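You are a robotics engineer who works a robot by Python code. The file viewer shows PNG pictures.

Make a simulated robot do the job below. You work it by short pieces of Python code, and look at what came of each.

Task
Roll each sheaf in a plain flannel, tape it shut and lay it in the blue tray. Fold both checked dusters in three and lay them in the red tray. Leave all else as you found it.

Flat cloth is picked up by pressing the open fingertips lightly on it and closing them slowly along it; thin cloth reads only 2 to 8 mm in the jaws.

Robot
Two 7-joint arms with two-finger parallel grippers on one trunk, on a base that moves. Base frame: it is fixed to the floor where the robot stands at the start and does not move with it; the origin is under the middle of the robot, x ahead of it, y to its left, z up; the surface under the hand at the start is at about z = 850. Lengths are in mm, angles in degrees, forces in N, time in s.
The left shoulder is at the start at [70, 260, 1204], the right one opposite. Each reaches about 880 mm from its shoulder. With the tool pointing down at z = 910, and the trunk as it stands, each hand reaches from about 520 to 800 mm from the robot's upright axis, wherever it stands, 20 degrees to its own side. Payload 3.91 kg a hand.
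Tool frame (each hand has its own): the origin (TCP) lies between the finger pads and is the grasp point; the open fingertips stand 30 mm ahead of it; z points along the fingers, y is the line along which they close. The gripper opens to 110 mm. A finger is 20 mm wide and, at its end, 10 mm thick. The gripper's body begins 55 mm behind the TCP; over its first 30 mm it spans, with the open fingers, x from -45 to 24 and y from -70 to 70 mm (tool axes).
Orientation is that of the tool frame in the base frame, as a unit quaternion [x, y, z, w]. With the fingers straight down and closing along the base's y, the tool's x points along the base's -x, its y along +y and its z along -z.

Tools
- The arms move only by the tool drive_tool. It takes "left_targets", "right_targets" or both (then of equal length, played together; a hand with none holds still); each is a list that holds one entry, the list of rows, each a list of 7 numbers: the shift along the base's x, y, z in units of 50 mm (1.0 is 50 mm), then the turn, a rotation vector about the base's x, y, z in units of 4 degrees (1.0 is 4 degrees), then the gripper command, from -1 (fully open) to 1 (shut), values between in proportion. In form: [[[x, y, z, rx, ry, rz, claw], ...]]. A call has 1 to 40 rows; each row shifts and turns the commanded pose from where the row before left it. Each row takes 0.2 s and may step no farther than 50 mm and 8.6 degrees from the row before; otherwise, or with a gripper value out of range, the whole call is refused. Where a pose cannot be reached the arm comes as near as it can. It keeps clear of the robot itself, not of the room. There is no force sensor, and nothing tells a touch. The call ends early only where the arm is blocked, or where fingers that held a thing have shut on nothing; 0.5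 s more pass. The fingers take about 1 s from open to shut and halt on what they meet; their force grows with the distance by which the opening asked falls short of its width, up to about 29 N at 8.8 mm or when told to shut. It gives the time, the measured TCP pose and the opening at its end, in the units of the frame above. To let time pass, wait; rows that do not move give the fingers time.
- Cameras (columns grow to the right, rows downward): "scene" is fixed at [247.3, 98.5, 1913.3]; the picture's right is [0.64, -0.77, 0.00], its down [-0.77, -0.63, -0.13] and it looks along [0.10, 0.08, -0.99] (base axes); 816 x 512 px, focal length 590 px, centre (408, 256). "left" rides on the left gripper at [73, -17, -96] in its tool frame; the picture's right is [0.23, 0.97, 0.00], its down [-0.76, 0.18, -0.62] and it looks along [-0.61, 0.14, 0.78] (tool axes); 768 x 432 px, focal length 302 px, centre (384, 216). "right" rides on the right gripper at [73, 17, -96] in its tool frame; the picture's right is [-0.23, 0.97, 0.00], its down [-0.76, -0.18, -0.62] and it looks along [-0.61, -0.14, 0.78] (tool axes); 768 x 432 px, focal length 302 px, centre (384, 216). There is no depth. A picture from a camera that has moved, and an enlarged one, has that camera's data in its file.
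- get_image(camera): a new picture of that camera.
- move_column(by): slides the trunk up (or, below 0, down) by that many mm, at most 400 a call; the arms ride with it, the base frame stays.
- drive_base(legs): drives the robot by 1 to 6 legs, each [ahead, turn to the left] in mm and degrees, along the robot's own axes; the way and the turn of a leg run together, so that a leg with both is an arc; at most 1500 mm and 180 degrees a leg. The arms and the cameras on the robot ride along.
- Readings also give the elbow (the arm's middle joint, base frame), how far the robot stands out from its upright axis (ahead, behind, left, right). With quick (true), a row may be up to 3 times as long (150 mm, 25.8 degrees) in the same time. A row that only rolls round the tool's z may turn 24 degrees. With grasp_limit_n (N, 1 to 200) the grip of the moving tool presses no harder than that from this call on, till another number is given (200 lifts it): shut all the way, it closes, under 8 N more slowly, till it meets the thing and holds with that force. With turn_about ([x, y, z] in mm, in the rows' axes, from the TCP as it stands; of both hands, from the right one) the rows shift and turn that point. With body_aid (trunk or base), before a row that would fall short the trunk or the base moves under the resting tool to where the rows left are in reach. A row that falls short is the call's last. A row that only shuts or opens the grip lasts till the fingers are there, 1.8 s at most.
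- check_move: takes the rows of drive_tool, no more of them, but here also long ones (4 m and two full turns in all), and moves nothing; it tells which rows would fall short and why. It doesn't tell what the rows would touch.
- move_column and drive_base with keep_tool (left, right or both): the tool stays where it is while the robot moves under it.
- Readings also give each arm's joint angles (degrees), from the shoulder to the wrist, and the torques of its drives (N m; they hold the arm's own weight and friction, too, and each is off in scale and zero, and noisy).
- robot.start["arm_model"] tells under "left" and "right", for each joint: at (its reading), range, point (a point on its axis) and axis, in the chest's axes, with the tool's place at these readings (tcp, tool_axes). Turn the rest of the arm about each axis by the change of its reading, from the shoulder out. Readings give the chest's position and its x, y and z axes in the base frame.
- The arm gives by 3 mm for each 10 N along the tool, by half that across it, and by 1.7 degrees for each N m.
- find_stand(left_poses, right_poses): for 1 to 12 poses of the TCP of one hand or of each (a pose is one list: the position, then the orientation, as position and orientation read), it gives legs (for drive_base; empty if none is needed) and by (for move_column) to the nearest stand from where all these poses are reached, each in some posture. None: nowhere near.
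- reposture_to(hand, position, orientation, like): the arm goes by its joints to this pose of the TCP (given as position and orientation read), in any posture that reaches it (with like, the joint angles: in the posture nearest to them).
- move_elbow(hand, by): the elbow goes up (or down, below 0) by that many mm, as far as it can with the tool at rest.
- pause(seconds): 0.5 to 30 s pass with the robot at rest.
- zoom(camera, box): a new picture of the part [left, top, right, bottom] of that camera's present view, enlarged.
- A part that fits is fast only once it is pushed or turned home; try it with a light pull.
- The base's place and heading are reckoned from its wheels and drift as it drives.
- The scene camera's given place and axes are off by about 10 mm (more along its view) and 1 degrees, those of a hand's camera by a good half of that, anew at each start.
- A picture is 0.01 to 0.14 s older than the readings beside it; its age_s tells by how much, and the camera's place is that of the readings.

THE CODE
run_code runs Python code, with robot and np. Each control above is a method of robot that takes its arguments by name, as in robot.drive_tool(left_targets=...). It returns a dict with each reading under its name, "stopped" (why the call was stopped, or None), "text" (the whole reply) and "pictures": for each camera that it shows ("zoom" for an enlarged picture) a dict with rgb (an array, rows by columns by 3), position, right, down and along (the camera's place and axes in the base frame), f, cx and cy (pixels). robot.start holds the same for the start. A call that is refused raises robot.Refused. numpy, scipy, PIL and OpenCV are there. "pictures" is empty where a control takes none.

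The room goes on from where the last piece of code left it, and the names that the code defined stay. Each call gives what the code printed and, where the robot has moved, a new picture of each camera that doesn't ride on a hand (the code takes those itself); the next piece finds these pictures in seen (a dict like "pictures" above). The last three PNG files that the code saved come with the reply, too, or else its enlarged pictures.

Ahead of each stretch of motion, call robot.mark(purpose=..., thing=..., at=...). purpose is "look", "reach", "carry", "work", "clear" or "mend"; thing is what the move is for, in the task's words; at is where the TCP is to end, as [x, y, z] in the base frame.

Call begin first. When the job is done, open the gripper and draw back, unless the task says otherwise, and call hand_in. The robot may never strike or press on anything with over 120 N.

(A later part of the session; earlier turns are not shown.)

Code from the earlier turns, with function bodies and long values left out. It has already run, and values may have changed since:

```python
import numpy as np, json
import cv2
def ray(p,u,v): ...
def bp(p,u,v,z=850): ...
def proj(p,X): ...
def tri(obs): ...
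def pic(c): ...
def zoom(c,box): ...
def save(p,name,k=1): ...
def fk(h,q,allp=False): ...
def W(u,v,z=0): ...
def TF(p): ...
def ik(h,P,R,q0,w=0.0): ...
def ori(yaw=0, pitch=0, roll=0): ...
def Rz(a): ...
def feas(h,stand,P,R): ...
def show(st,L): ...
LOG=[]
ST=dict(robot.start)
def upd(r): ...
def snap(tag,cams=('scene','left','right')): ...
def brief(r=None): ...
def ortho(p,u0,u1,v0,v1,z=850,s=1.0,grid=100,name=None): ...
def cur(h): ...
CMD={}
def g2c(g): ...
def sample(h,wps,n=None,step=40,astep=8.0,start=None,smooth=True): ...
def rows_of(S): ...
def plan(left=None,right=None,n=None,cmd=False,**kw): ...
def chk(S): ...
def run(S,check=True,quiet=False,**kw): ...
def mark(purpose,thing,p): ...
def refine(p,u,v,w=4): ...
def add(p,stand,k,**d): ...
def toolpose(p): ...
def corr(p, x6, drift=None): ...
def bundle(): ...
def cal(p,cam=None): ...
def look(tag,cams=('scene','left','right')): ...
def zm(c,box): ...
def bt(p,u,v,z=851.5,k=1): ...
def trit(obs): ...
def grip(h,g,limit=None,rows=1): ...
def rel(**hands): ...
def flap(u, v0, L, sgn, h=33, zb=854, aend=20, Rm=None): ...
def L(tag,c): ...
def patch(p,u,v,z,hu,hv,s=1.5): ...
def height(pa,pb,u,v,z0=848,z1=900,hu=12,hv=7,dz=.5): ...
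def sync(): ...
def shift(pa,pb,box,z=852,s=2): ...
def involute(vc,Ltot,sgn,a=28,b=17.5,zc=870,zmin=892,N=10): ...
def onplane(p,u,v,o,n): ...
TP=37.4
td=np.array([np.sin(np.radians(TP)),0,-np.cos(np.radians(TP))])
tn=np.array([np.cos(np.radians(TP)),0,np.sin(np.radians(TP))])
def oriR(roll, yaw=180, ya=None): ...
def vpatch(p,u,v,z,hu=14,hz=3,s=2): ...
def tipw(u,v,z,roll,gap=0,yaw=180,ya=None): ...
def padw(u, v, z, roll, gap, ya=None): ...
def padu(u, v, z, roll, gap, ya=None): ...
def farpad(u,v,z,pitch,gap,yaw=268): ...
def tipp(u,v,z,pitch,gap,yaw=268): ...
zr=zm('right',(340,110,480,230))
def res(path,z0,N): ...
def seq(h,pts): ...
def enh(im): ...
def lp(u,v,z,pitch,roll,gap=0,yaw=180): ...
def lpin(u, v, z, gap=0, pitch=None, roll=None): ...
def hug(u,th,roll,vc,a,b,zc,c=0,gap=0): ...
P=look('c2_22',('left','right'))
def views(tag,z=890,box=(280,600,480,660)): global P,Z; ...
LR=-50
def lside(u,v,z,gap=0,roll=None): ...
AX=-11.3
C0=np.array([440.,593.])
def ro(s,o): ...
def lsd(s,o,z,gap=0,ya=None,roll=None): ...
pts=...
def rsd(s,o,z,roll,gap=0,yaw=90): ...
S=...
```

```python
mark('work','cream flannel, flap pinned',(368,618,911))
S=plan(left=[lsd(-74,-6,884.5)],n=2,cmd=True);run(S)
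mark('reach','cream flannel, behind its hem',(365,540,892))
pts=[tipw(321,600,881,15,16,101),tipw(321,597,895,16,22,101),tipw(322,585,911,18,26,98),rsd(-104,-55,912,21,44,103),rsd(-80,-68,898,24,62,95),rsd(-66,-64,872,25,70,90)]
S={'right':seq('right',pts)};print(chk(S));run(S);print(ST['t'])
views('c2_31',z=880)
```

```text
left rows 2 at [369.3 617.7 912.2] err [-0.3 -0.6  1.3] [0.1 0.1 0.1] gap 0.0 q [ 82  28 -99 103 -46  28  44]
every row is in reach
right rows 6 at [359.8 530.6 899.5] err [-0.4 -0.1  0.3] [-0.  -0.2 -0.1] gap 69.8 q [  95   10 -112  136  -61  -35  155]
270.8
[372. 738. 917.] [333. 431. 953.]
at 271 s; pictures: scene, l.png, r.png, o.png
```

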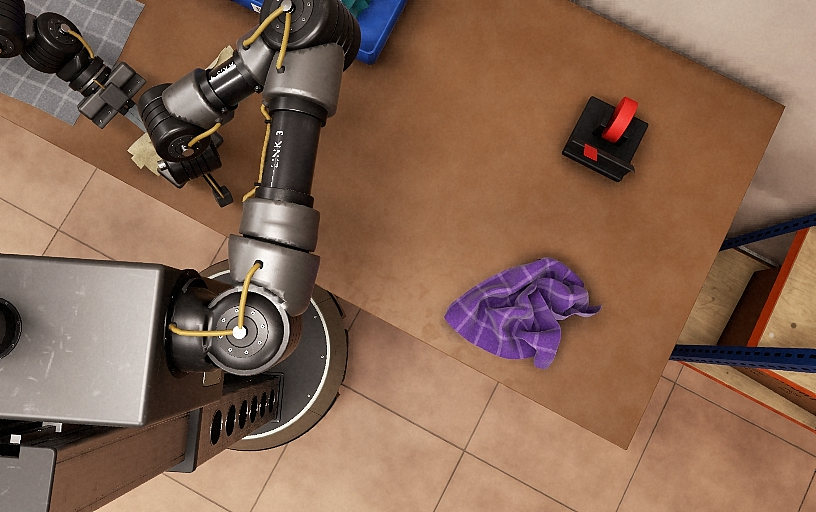

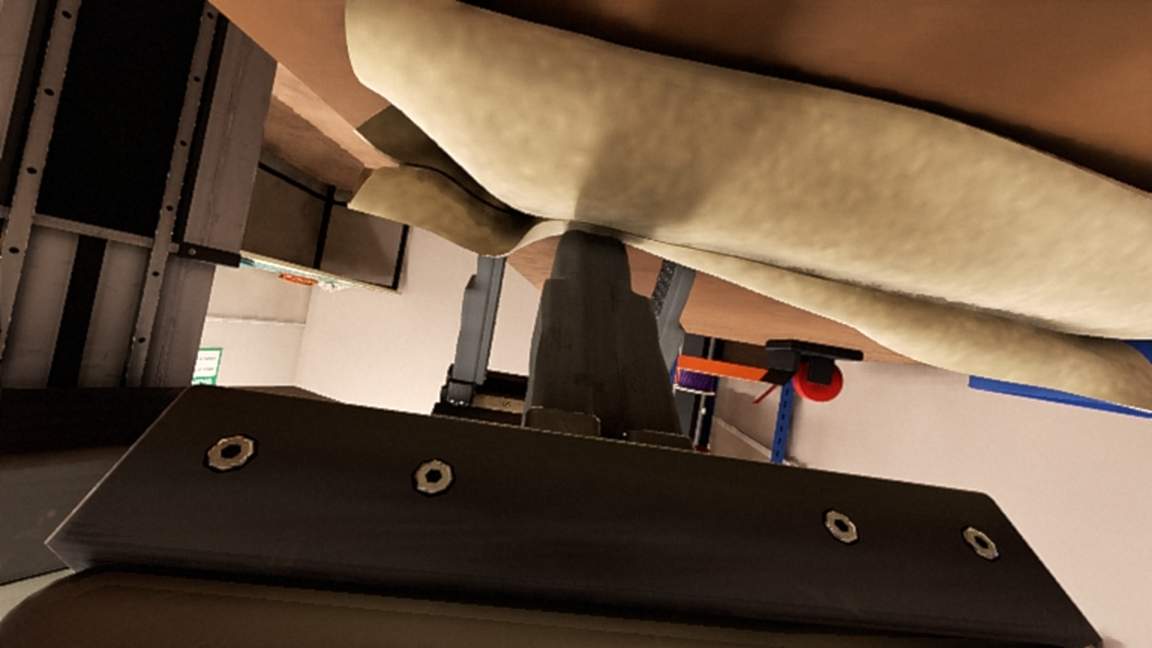

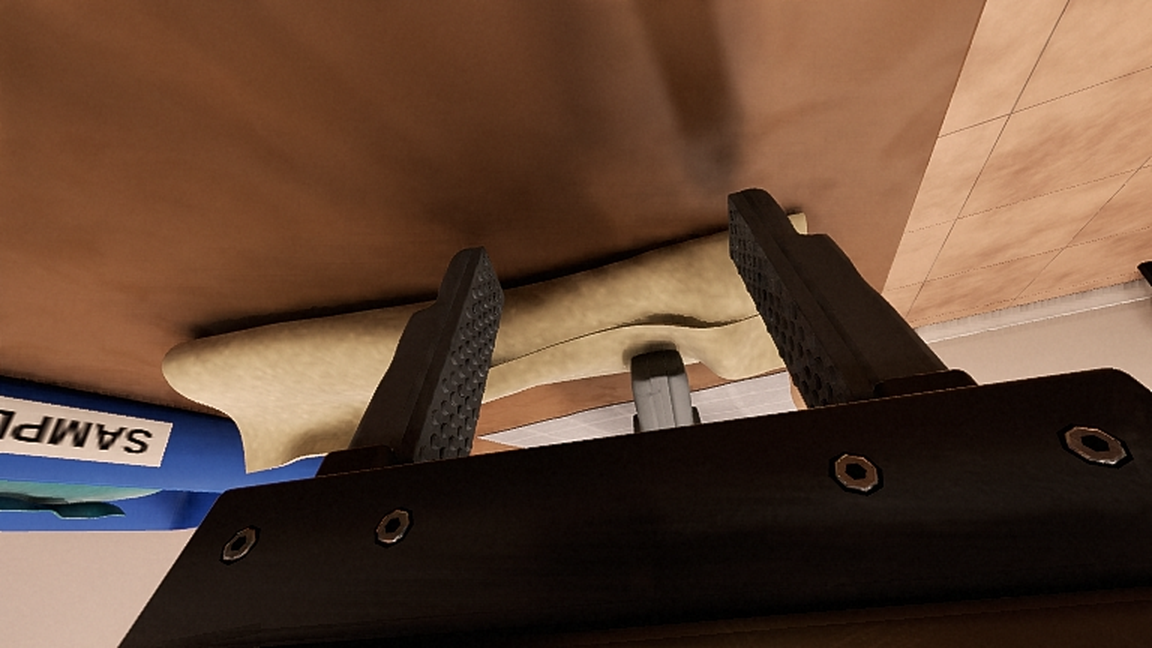

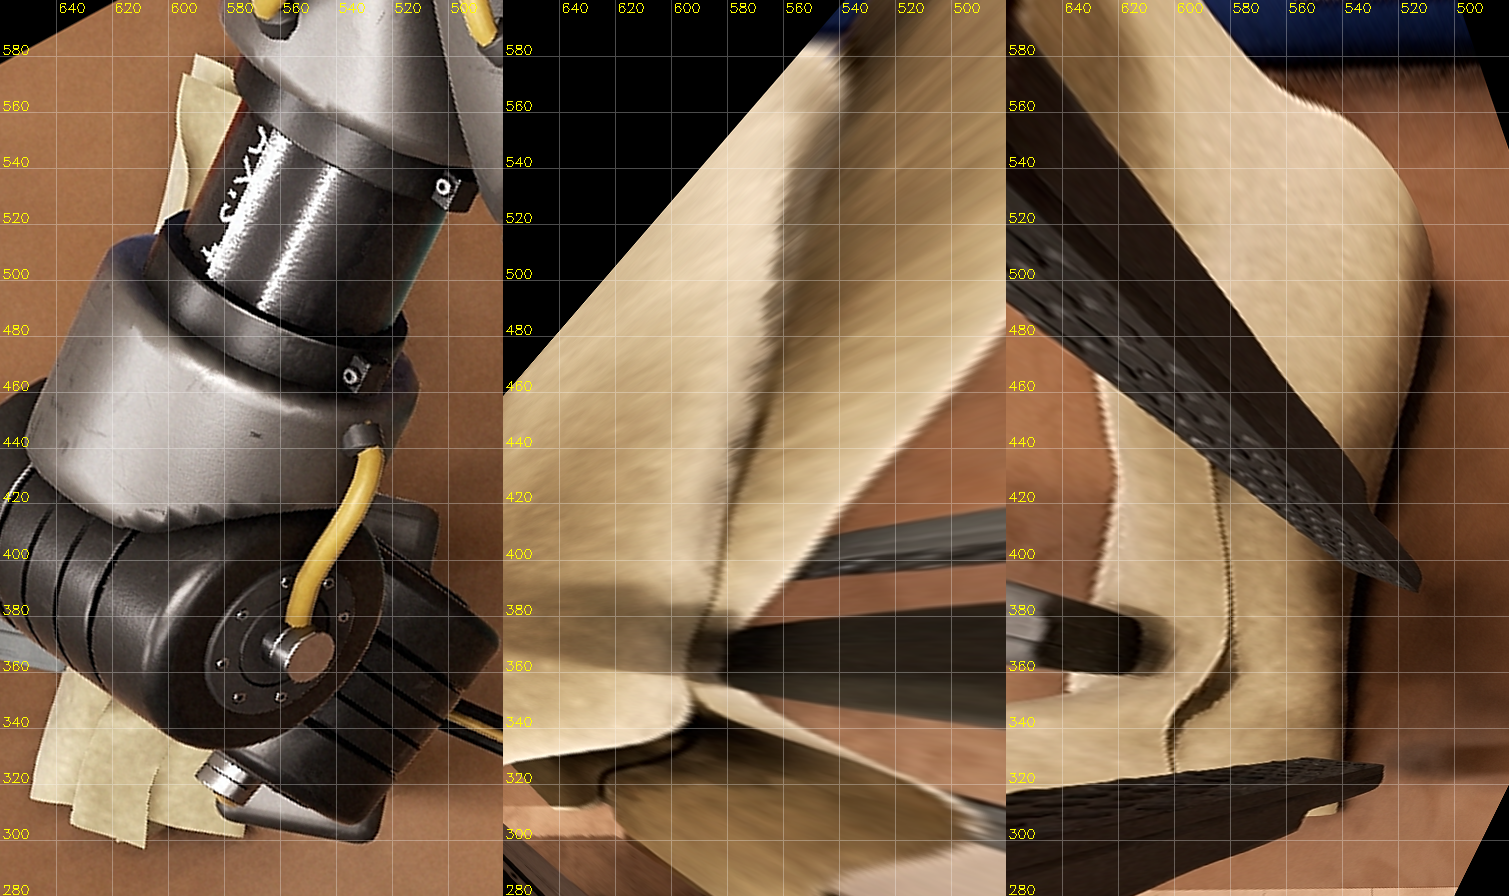

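```python
def hug2(th,roll,a=30.5,b=17,zc=868,c=0,r=2,hw=8):
    n=np.array([np.sin(np.radians(th)),np.cos(np.radians(th))])
    E=np.array([a*a*n[0],b*b*n[1]])/np.hypot(a*n[0],b*n[1])+[0,zc]
    za=np.array([np.sin(np.radians(roll)),-np.cos(np.radians(roll))]);ya=np.array([np.cos(np.radians(roll)),np.sin(np.radians(roll))])
    cs=[-r*za+s*hw*ya for s in(-1,1)];w=1/(1+np.exp(-(cs[0]-cs[1])@n/.7));ck=cs[1]*w+cs[0]*(1-w)
    return E+n*(r+c)-ck
spec=[(-88,18,1),(-62,15,0),(-42,13,-.3),(-27,12,-.3),(-18,12,0),(-13,13,.5),(-10,16,1),(-4,20,1),(6,23,.5),(15,25,0)]
T=[(hug2(th,ro_,c=c),ro_) for th,ro_,c in spec];print([t.round(1).tolist() for t,_ in T])
mark('work','cream flannel, hem smoothed down',(375,615,915))
Lp=[CMD['left']+(0,)]*3+[lsd(-74,0,894),lsd(-72,14,908),lsd(-70,30,920),lsd(-68,42,926)]+[lsd(-66,46,928)]*3
S={'right':seq('right',[rsd(-66,o,z,ro_,70) for (o,z),ro_ in T]),'left':seq('left',Lp)}
print(chk(S));run(S);print(ST['t'])
views('c2_32',z=885)
```

```text
[[-40.5, 864.1], [-38.2, 869.8], [-34.4, 874.5], [-28.7, 878.5], [-22.1, 881.2], [-11.8, 884.2], [-2.8, 887.1], [4.2, 888.7], [14.1, 888.5], [21.8, 886.8]]
every row is in reach
right rows 10 at [377.5 614.4 914.7] err [ 0.4 -0.5  0.7] [ 0.2 -0.3 -0.1] gap 69.8 q [  97    5 -109  121  -58  -25  148]
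left rows 10 at [387.9 667.5 954.8] err [ 0.2 -0.2  0.4] [0.1 0.1 0.3] gap 0.0 q [  89   31 -100   99  -48   38   42]
273.6
[392. 787. 960.] [350. 515. 968.]
at 274 s; pictures: scene, l.png, r.png, o.png
```

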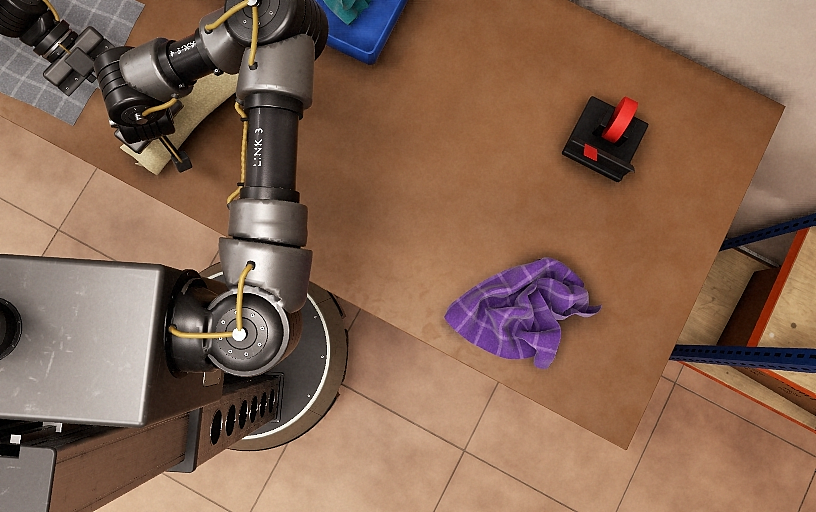

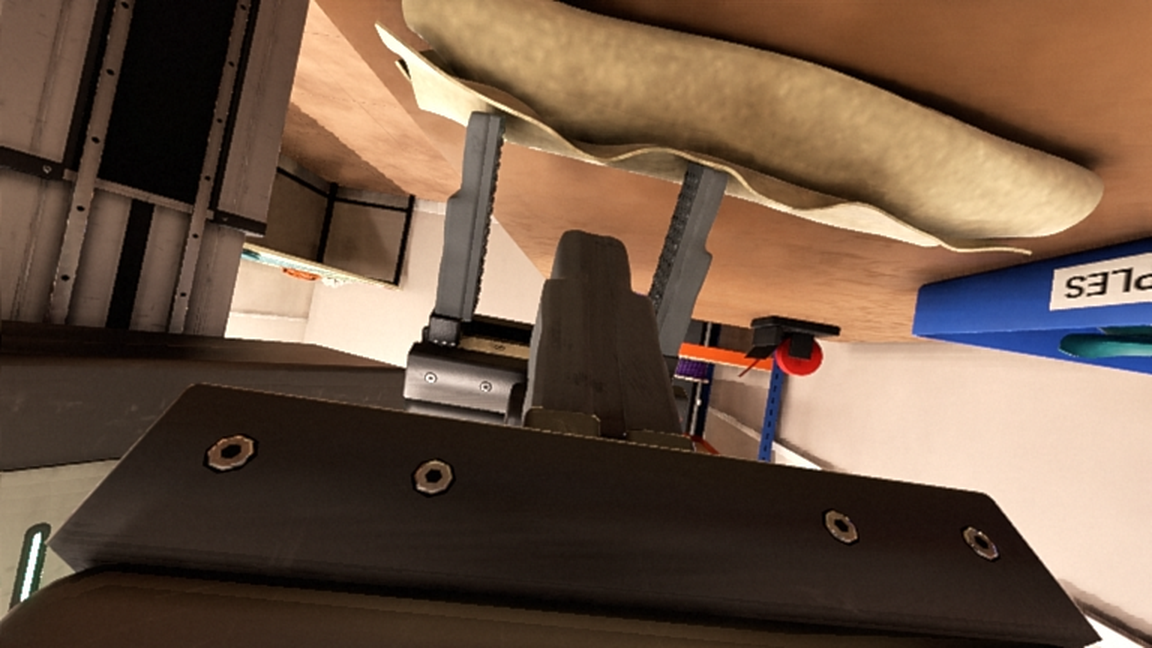

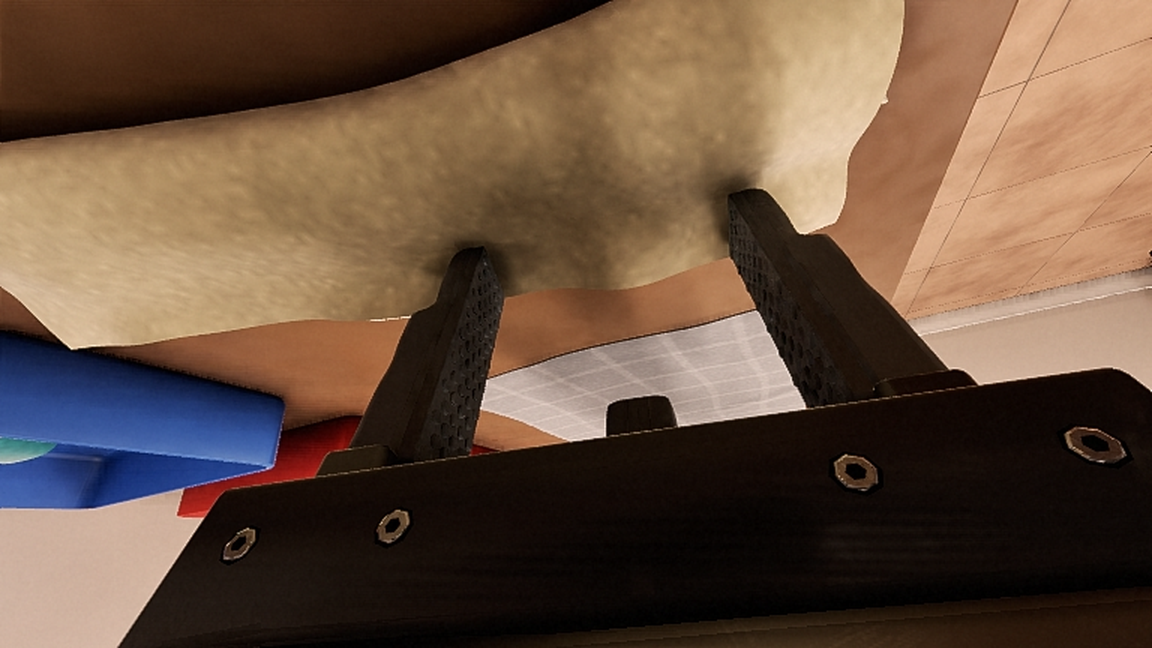

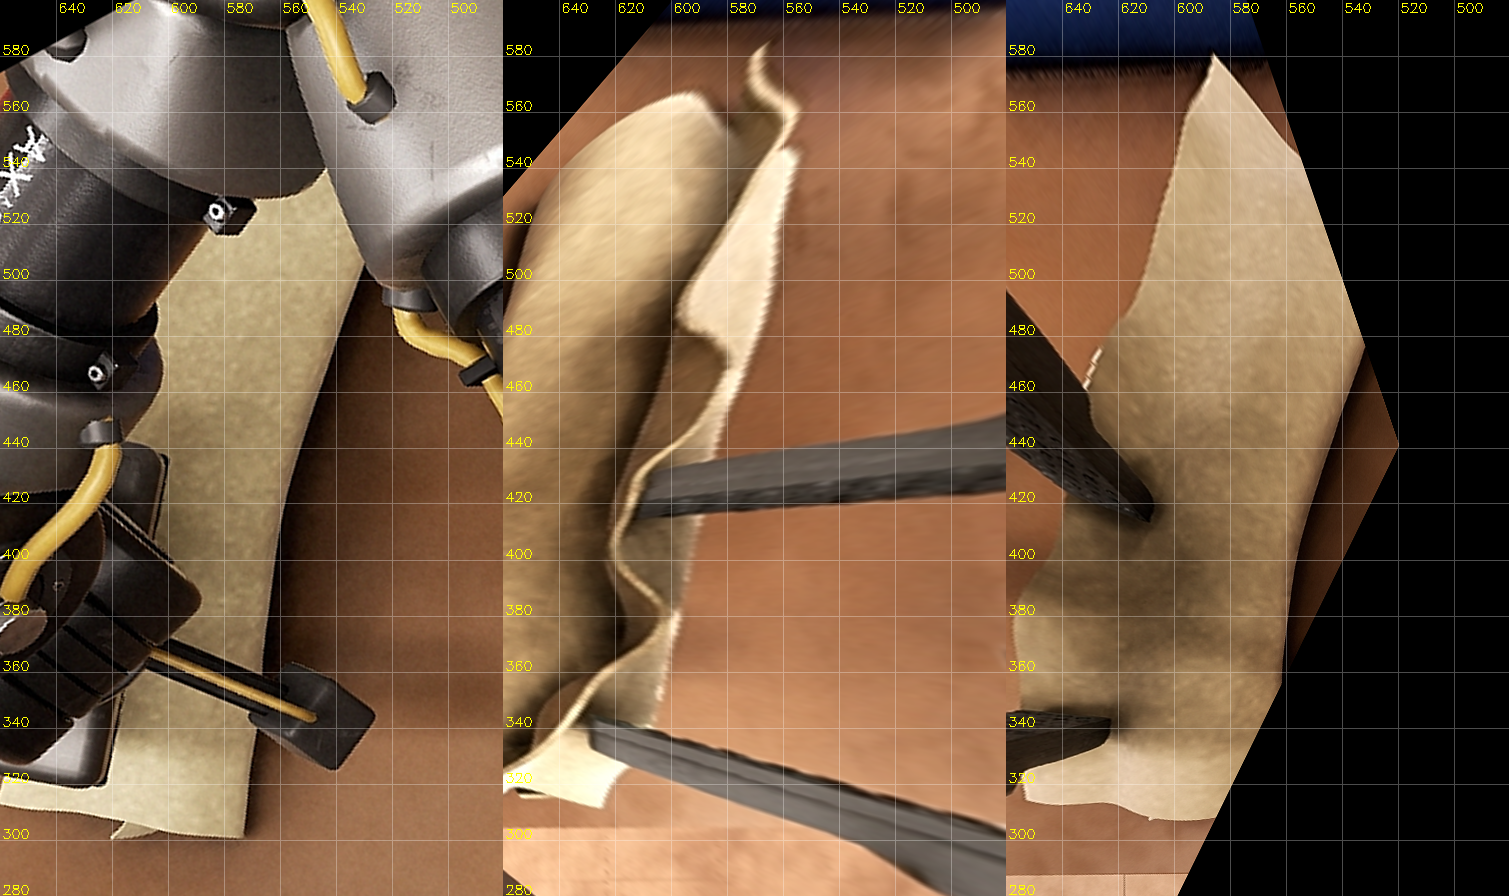

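```python
mark('work','cream flannel, flap pinned',(432,634,906))
S=plan(left=[lsd(-15,44,922,70),lsd(-15,26,906,70),lsd(-15,21,892,70),lsd(-15,22,880,70)],cmd=True,step=25);print(chk(S));run(S);print(ST['t'])
views('c2_33',z=885)
```

```text
every row is in reach
left rows 5 at [433.2 634.5 907.4] err [0.3 0.3 1. ] [-0.1  0.4  0.1] gap 70.1 q [  84   21 -102   85  -47   39   38]
275.2
[437. 753. 912.] [350. 515. 968.]
at 275 s; pictures: scene, l.png, r.png, o.png
```

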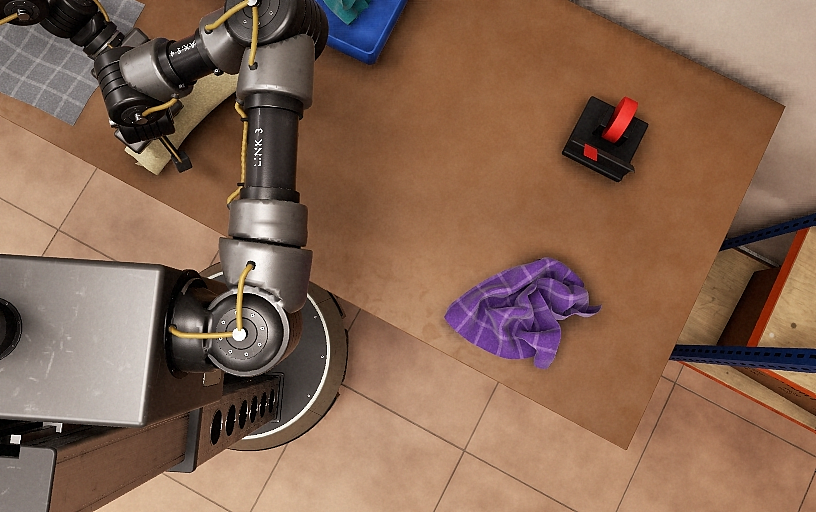

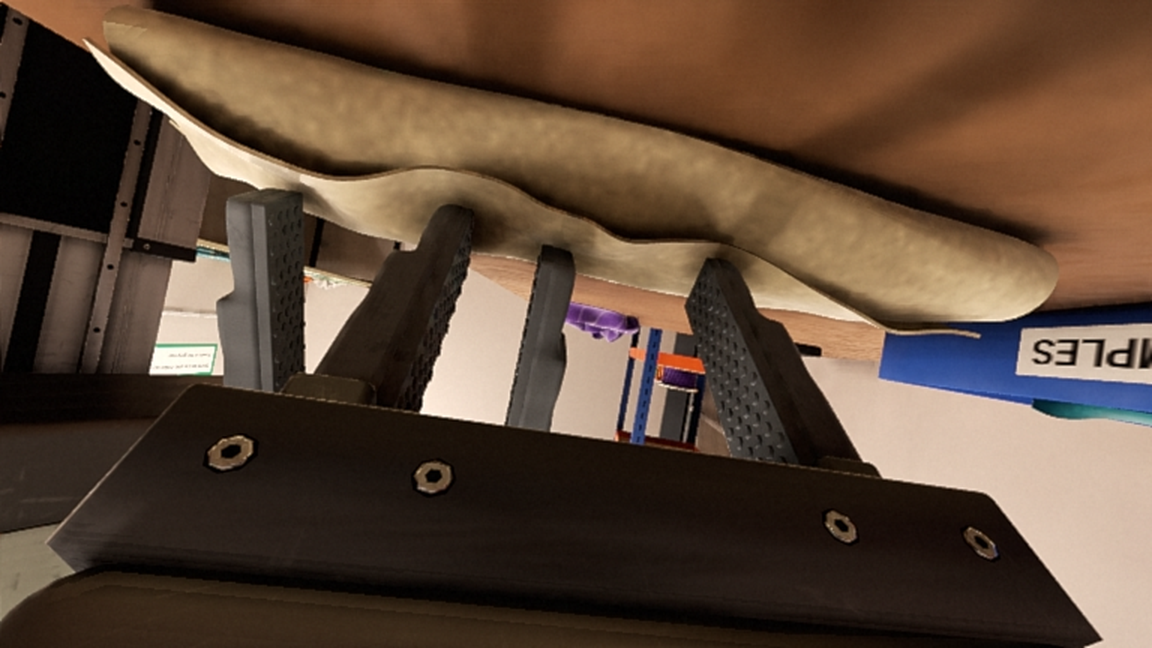

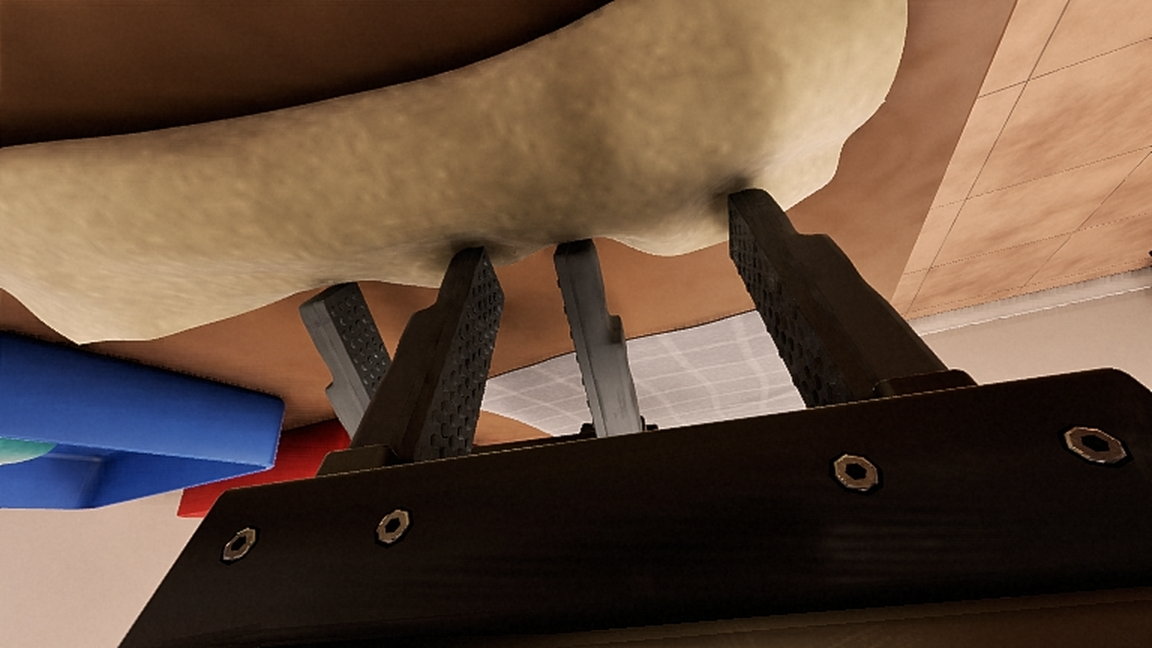

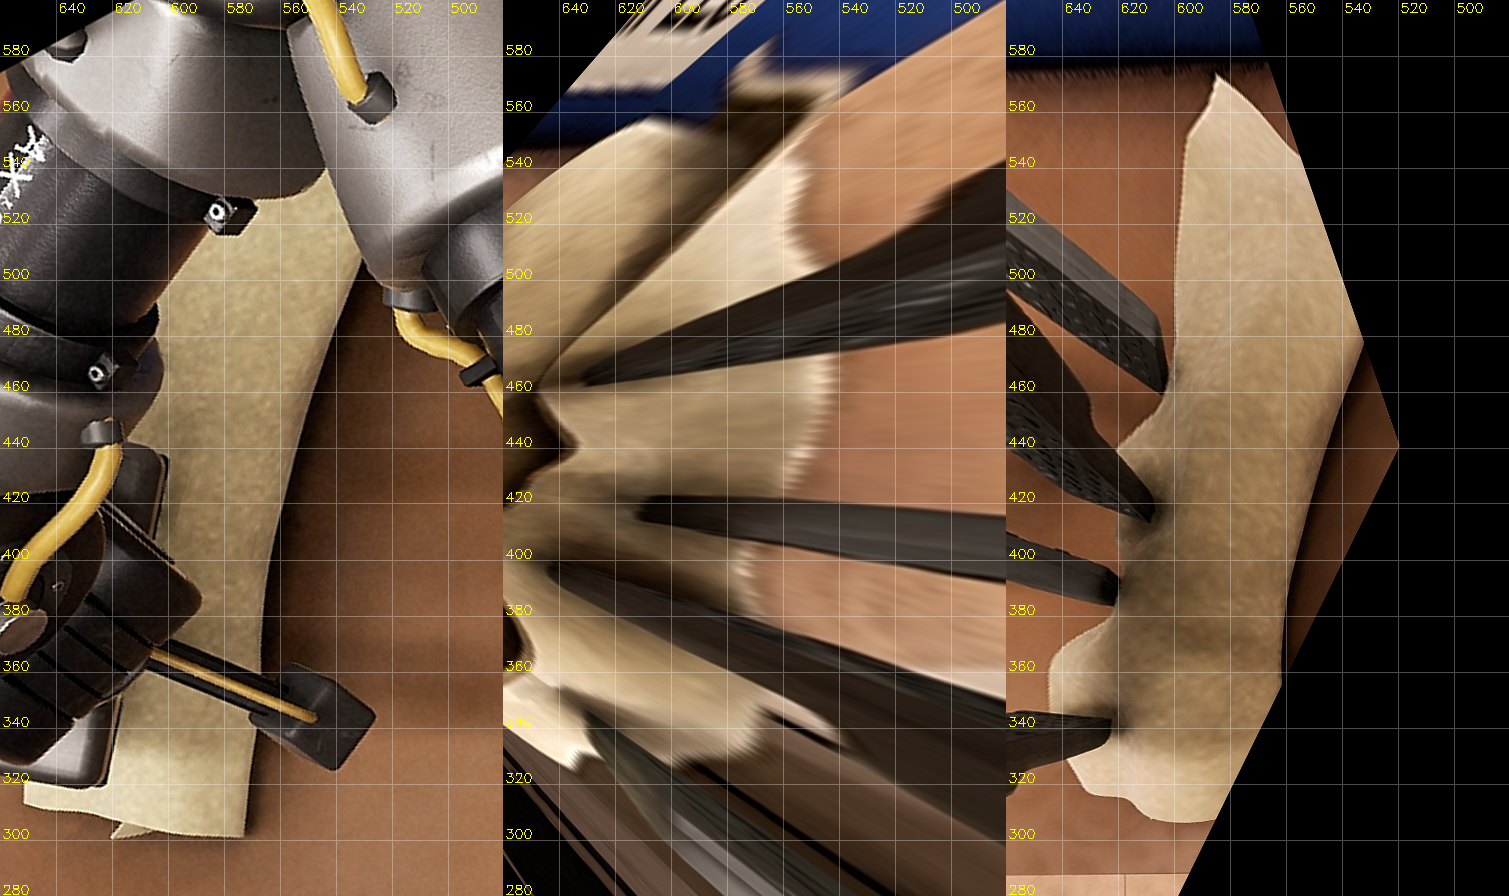

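```python
E=np.array([665.5,-91,975.]);Rt=ori(90,TP);c=E-16*td
mark('reach','strip of tape',c)
S=plan(right=[rsd(-66,8,915,25,60),((420,500,1000),ori(82,6,18),40),((520,200,1050),ori(87,25,6),24),(c-75*td+[0,25,0],Rt,18),(c-42*td,Rt,18)],cmd=True,step=45)
print(len(S['right']),chk(S));run(S);print(ST['t'])
P=look('t2_0',('left','right'));save(P['left'],'l.png',1.5)
zr=zm('right',(280,40,520,260));save(zr,'r.png',1.4)
Zs=zm('scene',(545,85,665,195));save(Zs,'s.png')
print(proj(zr,W(*E)),proj(Zs,W(*E)),zr['rgb'].shape,Zs['rgb'].shape)
```

```text
19 right hand would fall short: row 6, 7, 8, 9, 10, 11, 12, 13, 14, 15, 16 (row 6: joint 3, 4 at its end (1 is at the shoulder); short by 12.0 mm and 1.0 degrees; another posture of the arm reaches the last pose; with body_aid the robot looks for a place from which the rows are in reach)
NOT RUN: right hand would fall short: row 6, 7, 8, 9, 10, 11, 12, 13, 14, 15, 16 (row 6: joint 3, 4 at its end (1 is at the shoulder); short by 12.0 mm and 1.0 degrees; another posture of the arm reaches the last pose; with body_aid the robot looks for a place from which the rows are in reach)
Traceback (most recent call last):
  File "code140", line 4, in <module>
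    print(len(S['right']),chk(S));run(S);print(ST['t'])
                                  ~~~^^^
  File "code11", line 45, in run
    print('NOT RUN:',t);raise RuntimeError('out of reach')
                        ^^^^^^^^^^^^^^^^^^^^^^^^^^^^^^^^^^
RuntimeError: out of reach
at 275 s; pictures: scene
```

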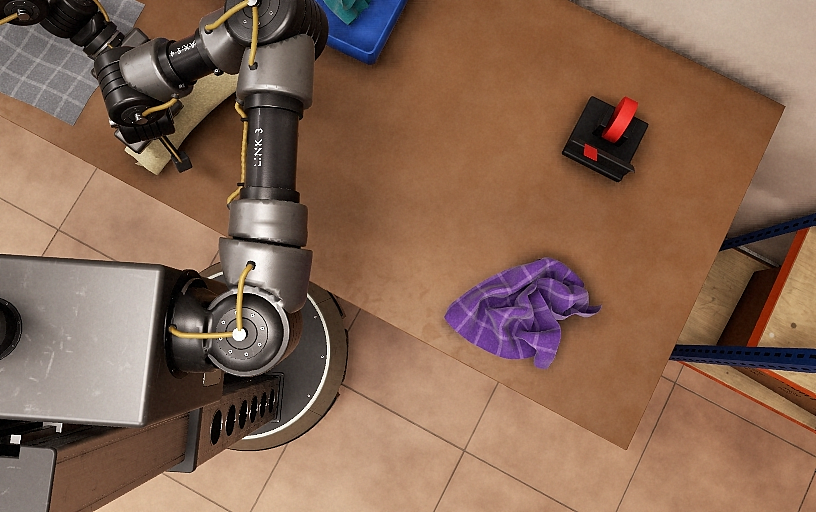

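```python
S=plan(right=[rsd(-60,8,915,24,60),((500,500,990),ori(82,3,12),40),((610,290,1020),ori(86,12,2),28),((625,70,1035),ori(89,27,0),20),(c-65*td+[0,20,0],Rt,18),(c-42*td,Rt,18)],cmd=True,step=45)
print(len(S['right']),chk(S));run(S);print(ST['t'])
P=look('t2_0',('left','right'));save(P['left'],'l.png',1.5)
zr=zm('right',(280,40,520,260));save(zr,'r.png',1.4)
Zs=zm('scene',(545,85,665,195));save(Zs,'s.png')
print(proj(zr,W(*E)),proj(Zs,W(*E)),zr['rgb'].shape,Zs['rgb'].shape)
```

```text
20 right hand would fall short: row 15, 16, 17, 18 (row 15: joint 3, 5 at its end (1 is at the shoulder); short by 5.0 mm and 0.0 degrees; another posture of the arm reaches the last pose; with body_aid the robot looks for a place from which the rows are in reach)
NOT RUN: right hand would fall short: row 15, 16, 17, 18 (row 15: joint 3, 5 at its end (1 is at the shoulder); short by 5.0 mm and 0.0 degrees; another posture of the arm reaches the last pose; with body_aid the robot looks for a place from which the rows are in reach)
Traceback (most recent call last):
  File "code141", line 2, in <module>
    print(len(S['right']),chk(S));run(S);print(ST['t'])
                                  ~~~^^^
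  File "code11", line 45, in run
    print('NOT RUN:',t);raise RuntimeError('out of reach')
                        ^^^^^^^^^^^^^^^^^^^^^^^^^^^^^^^^^^
RuntimeError: out of reach
at 275 s; pictures: scene
```

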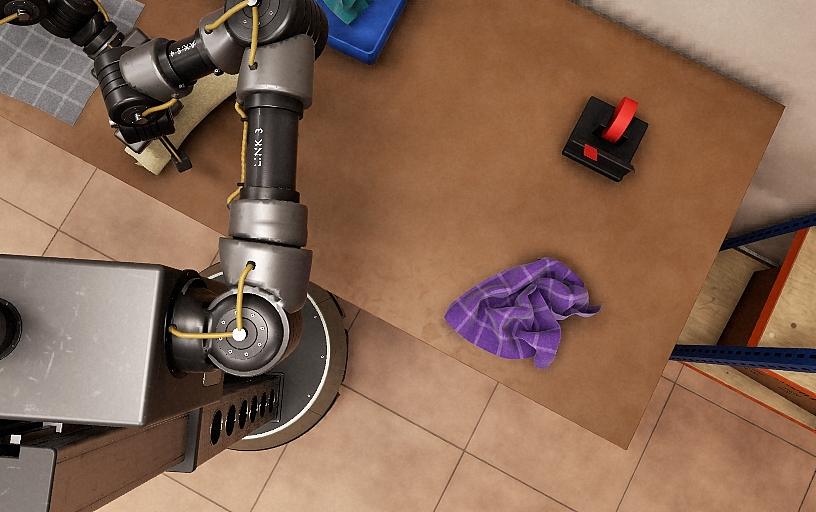

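```python
res_=[]
for z1,z2 in[(985,1000),(965,985),(1020,1035)]:
  for p1,p2 in[(12,27),(25,37),(0,10),(37,42)]:
    for u1,u2 in[(610,625),(660,650)]:
        S=plan(right=[rsd(-60,8,915,24,60),((510,500,975),ori(82,p1/3,12),40),((u1,290,z1),ori(86,p1,2),28),((u2,70,z2),ori(89,p2,0),20),(c-55*td+[0,20,0],Rt,18),(c-42*td,Rt,18)],cmd=True,step=45)
        t=chk(S);print(z1,p1,u1,len(S['right']),t[:110]);res_.append((t,S))
```

```text
985 12 610 21 every row is in reach
985 12 660 22 every row is in reach
985 25 610 21 every row is in reach
985 25 660 22 every row is in reach
985 0 610 21 right hand would fall short: row 17, 18, 19, 20 (row 17: joint 3, 5 at its end (1 is at the shoulder); short b
985 0 660 22 right hand would fall short: row 18, 19, 20, 21 (row 18: joint 3, 5 at its end (1 is at the shoulder); short b
985 37 610 21 every row is in reach
985 37 660 22 every row is in reach
965 12 610 21 every row is in reach
965 12 660 22 every row is in reach
965 25 610 21 every row is in reach
965 25 660 22 every row is in reach
965 0 610 21 right hand would fall short: row 17, 18, 19, 20 (row 17: joint 3, 5 at its end (1 is at the shoulder); short b
965 0 660 22 right hand would fall short: row 18, 19, 20, 21 (row 18: joint 3, 5 at its end (1 is at the shoulder); short b
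965 37 610 21 every row is in reach
965 37 660 22 every row is in reach
1020 12 610 21 right hand would fall short: row 16, 17, 18, 19, 20 (row 16: joint 3, 5 at its end (1 is at the shoulder); sho
1020 12 660 22 right hand would fall short: row 18, 19, 20, 21 (row 18: joint 3, 5 at its end (1 is at the shoulder); short b
1020 25 610 21 right hand would fall short: row 16, 17, 18, 19 (row 16: joint 5 at its end (1 is at the shoulder); short by 1
1020 25 660 22 every row is in reach
1020 0 610 21 right hand would fall short: row 16, 17, 18, 19, 20 (row 16: joint 3, 5 at its end (1 is at the shoulder); sho
1020 0 660 22 right hand would fall short: row 18, 19, 20, 21 (row 18: joint 3, 5 at its end (1 is at the shoulder); short b
1020 37 610 21 every row is in reach
1020 37 660 22 every row is in reach
at 275 s; pictures: scene
```

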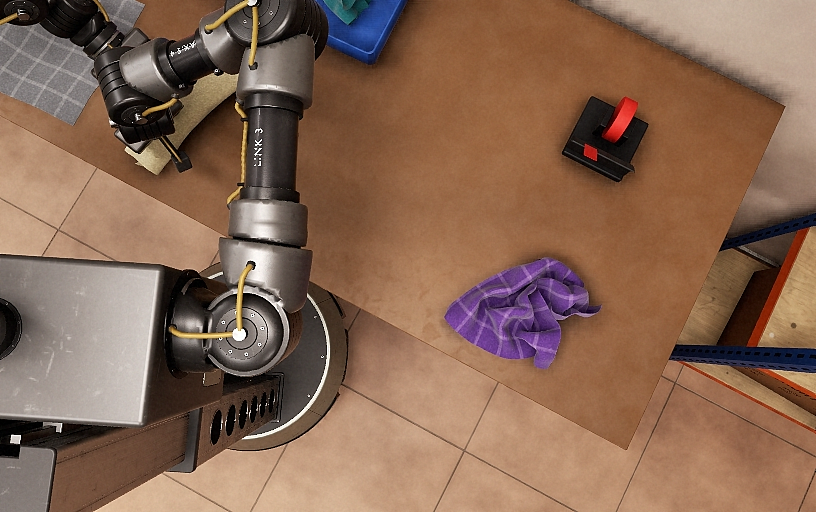

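```python
S=plan(right=[rsd(-60,8,915,24,60),((515,500,970),ori(82,10,12),40),((635,290,975),ori(86,32,2),28),((638,70,995),ori(89,37,0),20),(c-52*td+[0,22,0],Rt,18),(c-42*td,Rt,18)],cmd=True,step=45)
print(len(S['right']),chk(S));run(S);print(ST['t'])
P=look('t2_0',('left','right'));save(P['left'],'l.png',1.5)
zr=zm('right',(280,40,520,260));save(zr,'r.png',1.4)
Zs=zm('scene',(545,85,665,195));save(Zs,'s.png')
print(proj(zr,W(*E))*1.4,proj(Zs,W(*E)),zr['rgb'].shape,Zs['rgb'].shape)
```

```text
21 every row is in reach
right rows 20 at [ 629.9  -91.3 1022.4] err [-0.3 -0.3  1.3] [ 0.1  0.1 -0.2] gap 18.2 q [104 109 -89 106 -69 -14  18]
280.1
[547.14 275.76] [337.09 343.28] (432, 768, 3) (512, 816, 3)
at 280 s; pictures: scene, l.png, r.png, s.png
```

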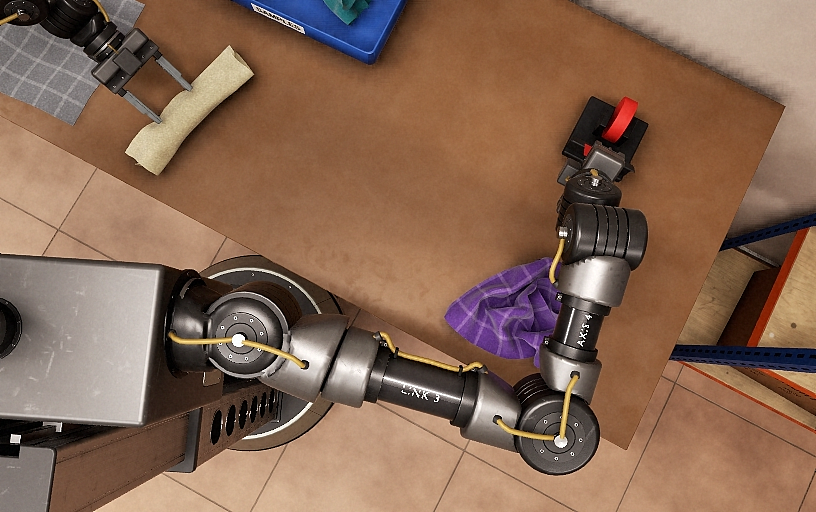

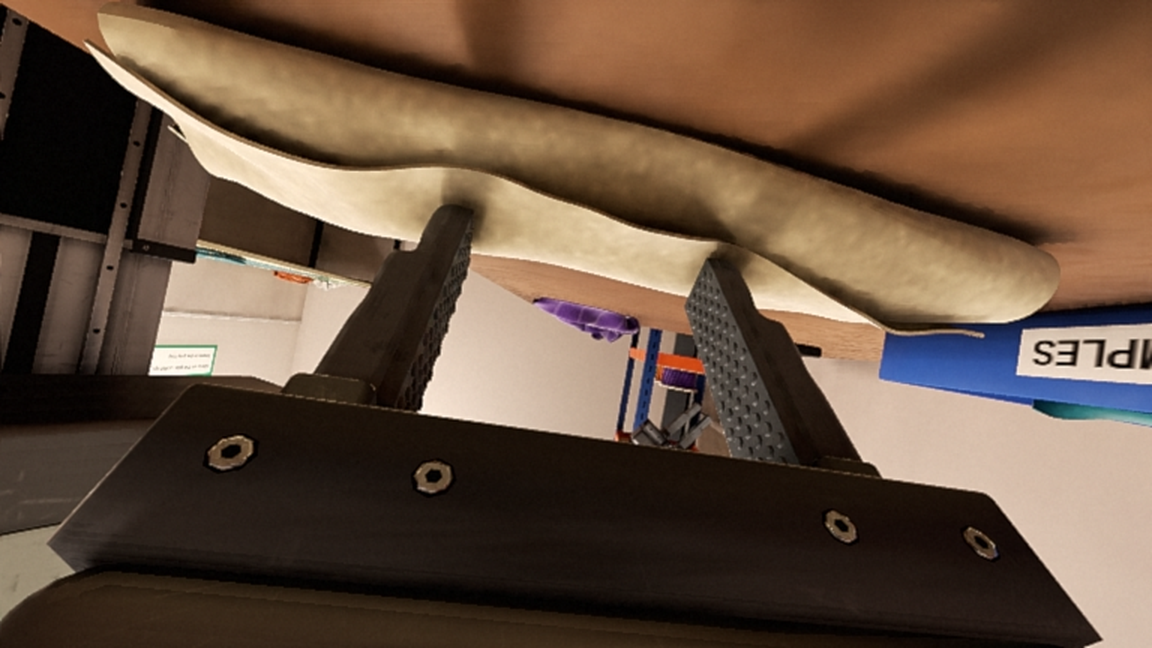

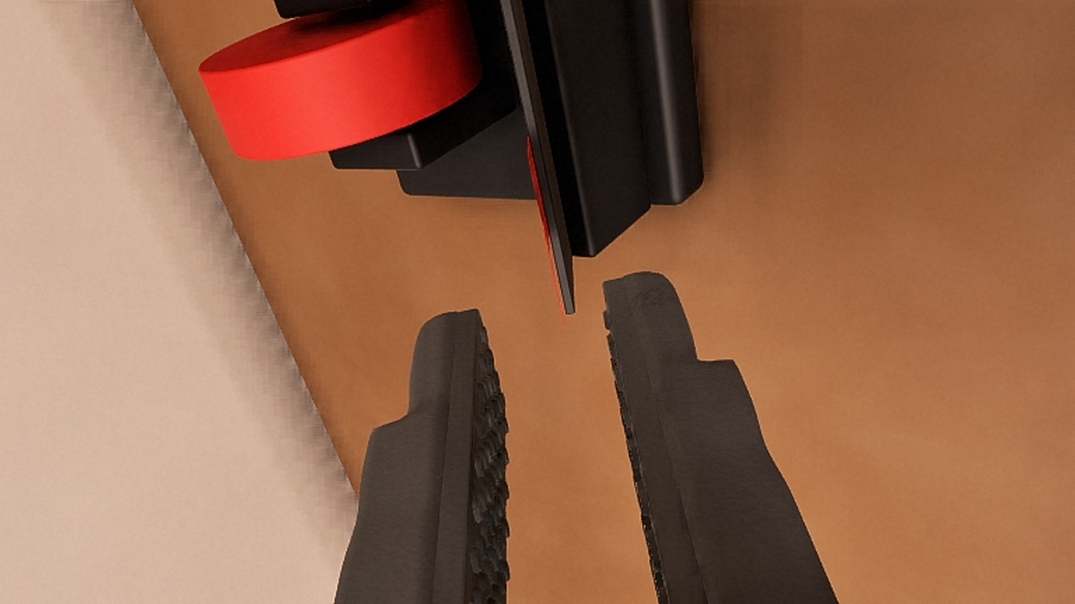

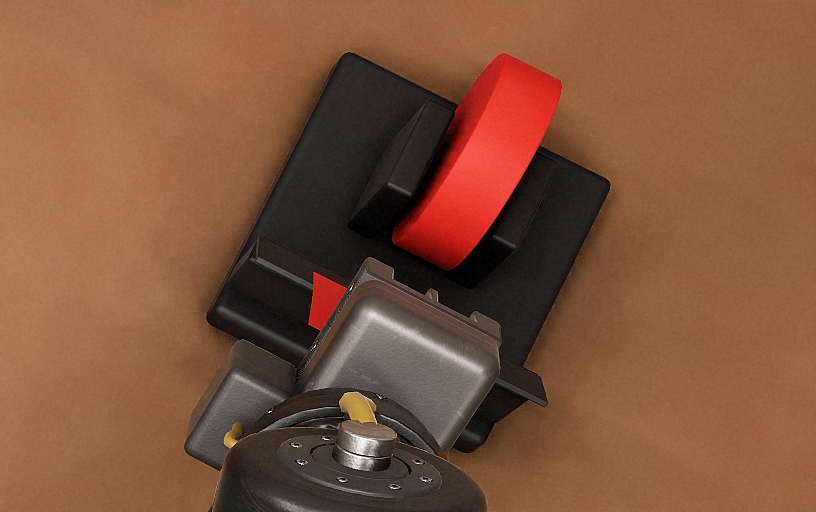

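```python
for p in LOG:
    if p['cam']=='right':
        q=TF(p['st']['right_position'])
        if q[1]<0 and q[0]>550: print(p['tag'],q.round(1),p['st']['right_finger_gap'],p['st']['t'])
zr=zm('right',(375,70,445,170))
im=zr['rgb'].copy()
for dv in(-12.2,12.2):
    for s in(0,14,25,70):
        x,y=proj(zr,W(*(E+s*td+[0,dv,0])));cv2.circle(im,(int(x),int(y)),3,(0,255,0) if s==0 else (0,255,255),-1)
save(im,'r.png',1.8)
```

```text
tape0 [ 629.  -140.6 1026.3] 30.5 80.2
tape1 [ 657.  -140.4  986.1] 18.5 81.5
tape2 [ 657.  -140.7  985.7] 1.4 82.3
tape3 [ 660.2 -140.6 1027.3] 1.4 84.1
orange0 [594.8 -67.  944.8] 66.2 170.6
t2_0 [ 629.9  -91.3 1022.4] 18.2 280.1
at 280 s; pictures: r.png
```

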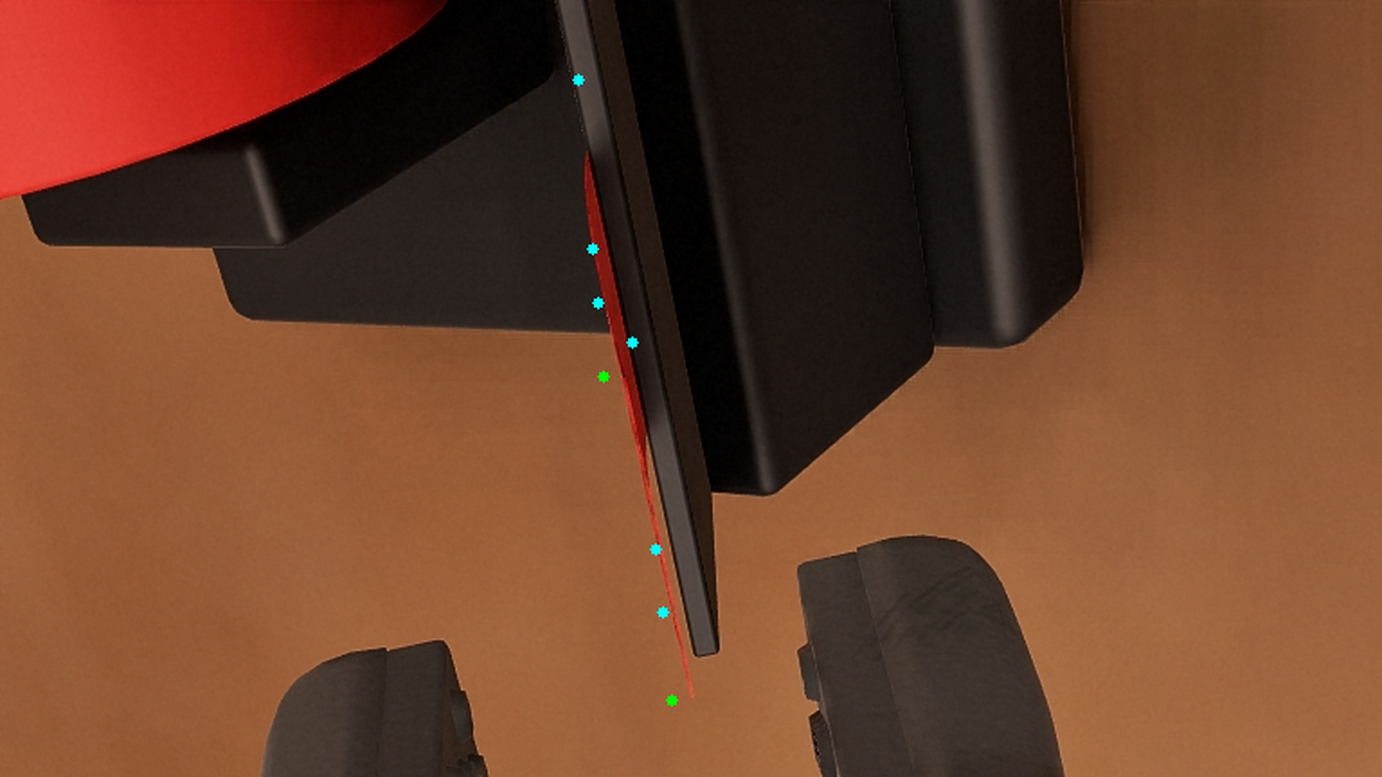

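```python
c2=c-1.5*tn+1.0*td
S=plan(right=[(c2,Rt,18)],cmd=True,n=3);run(S)
zr=zm('right',(330,70,470,200));save(zr,'l.png',1.2)
grip('right',0)
assert ST['right_finger_gap']>0.6
mark('carry','strip of tape to the cream roll',c2+tn*28-td*30)
S={'right':seq('right',[(c2+tn*8,Rt,0),(c2+tn*17-td*2,Rt,0),(c2+tn*26-td*12,Rt,0),(c2+tn*28-td*30,Rt,0)])};run(S)
P=look('t2_1',('right',));save(P['right'],'r.png',1.5)
Zs=zm('scene',(545,85,665,195));save(Zs,'s.png')
```

```text
right rows 3 at [655.2 -91.2 986.8] err [-0.  -0.2  0.8] [-0.   0.1 -0.2] gap 18.2 q [102 106 -97 102 -59 -14  16]
gap [1.4] None
right rows 4 at [ 659.5  -91.3 1027.9] err [ 0.3 -0.3  1.1] [ 0.1  0.1 -0.2] gap 1.4 q [102 105 -88 101 -68 -13  17]
at 283 s; pictures: scene, l.png, r.png, s.png
```

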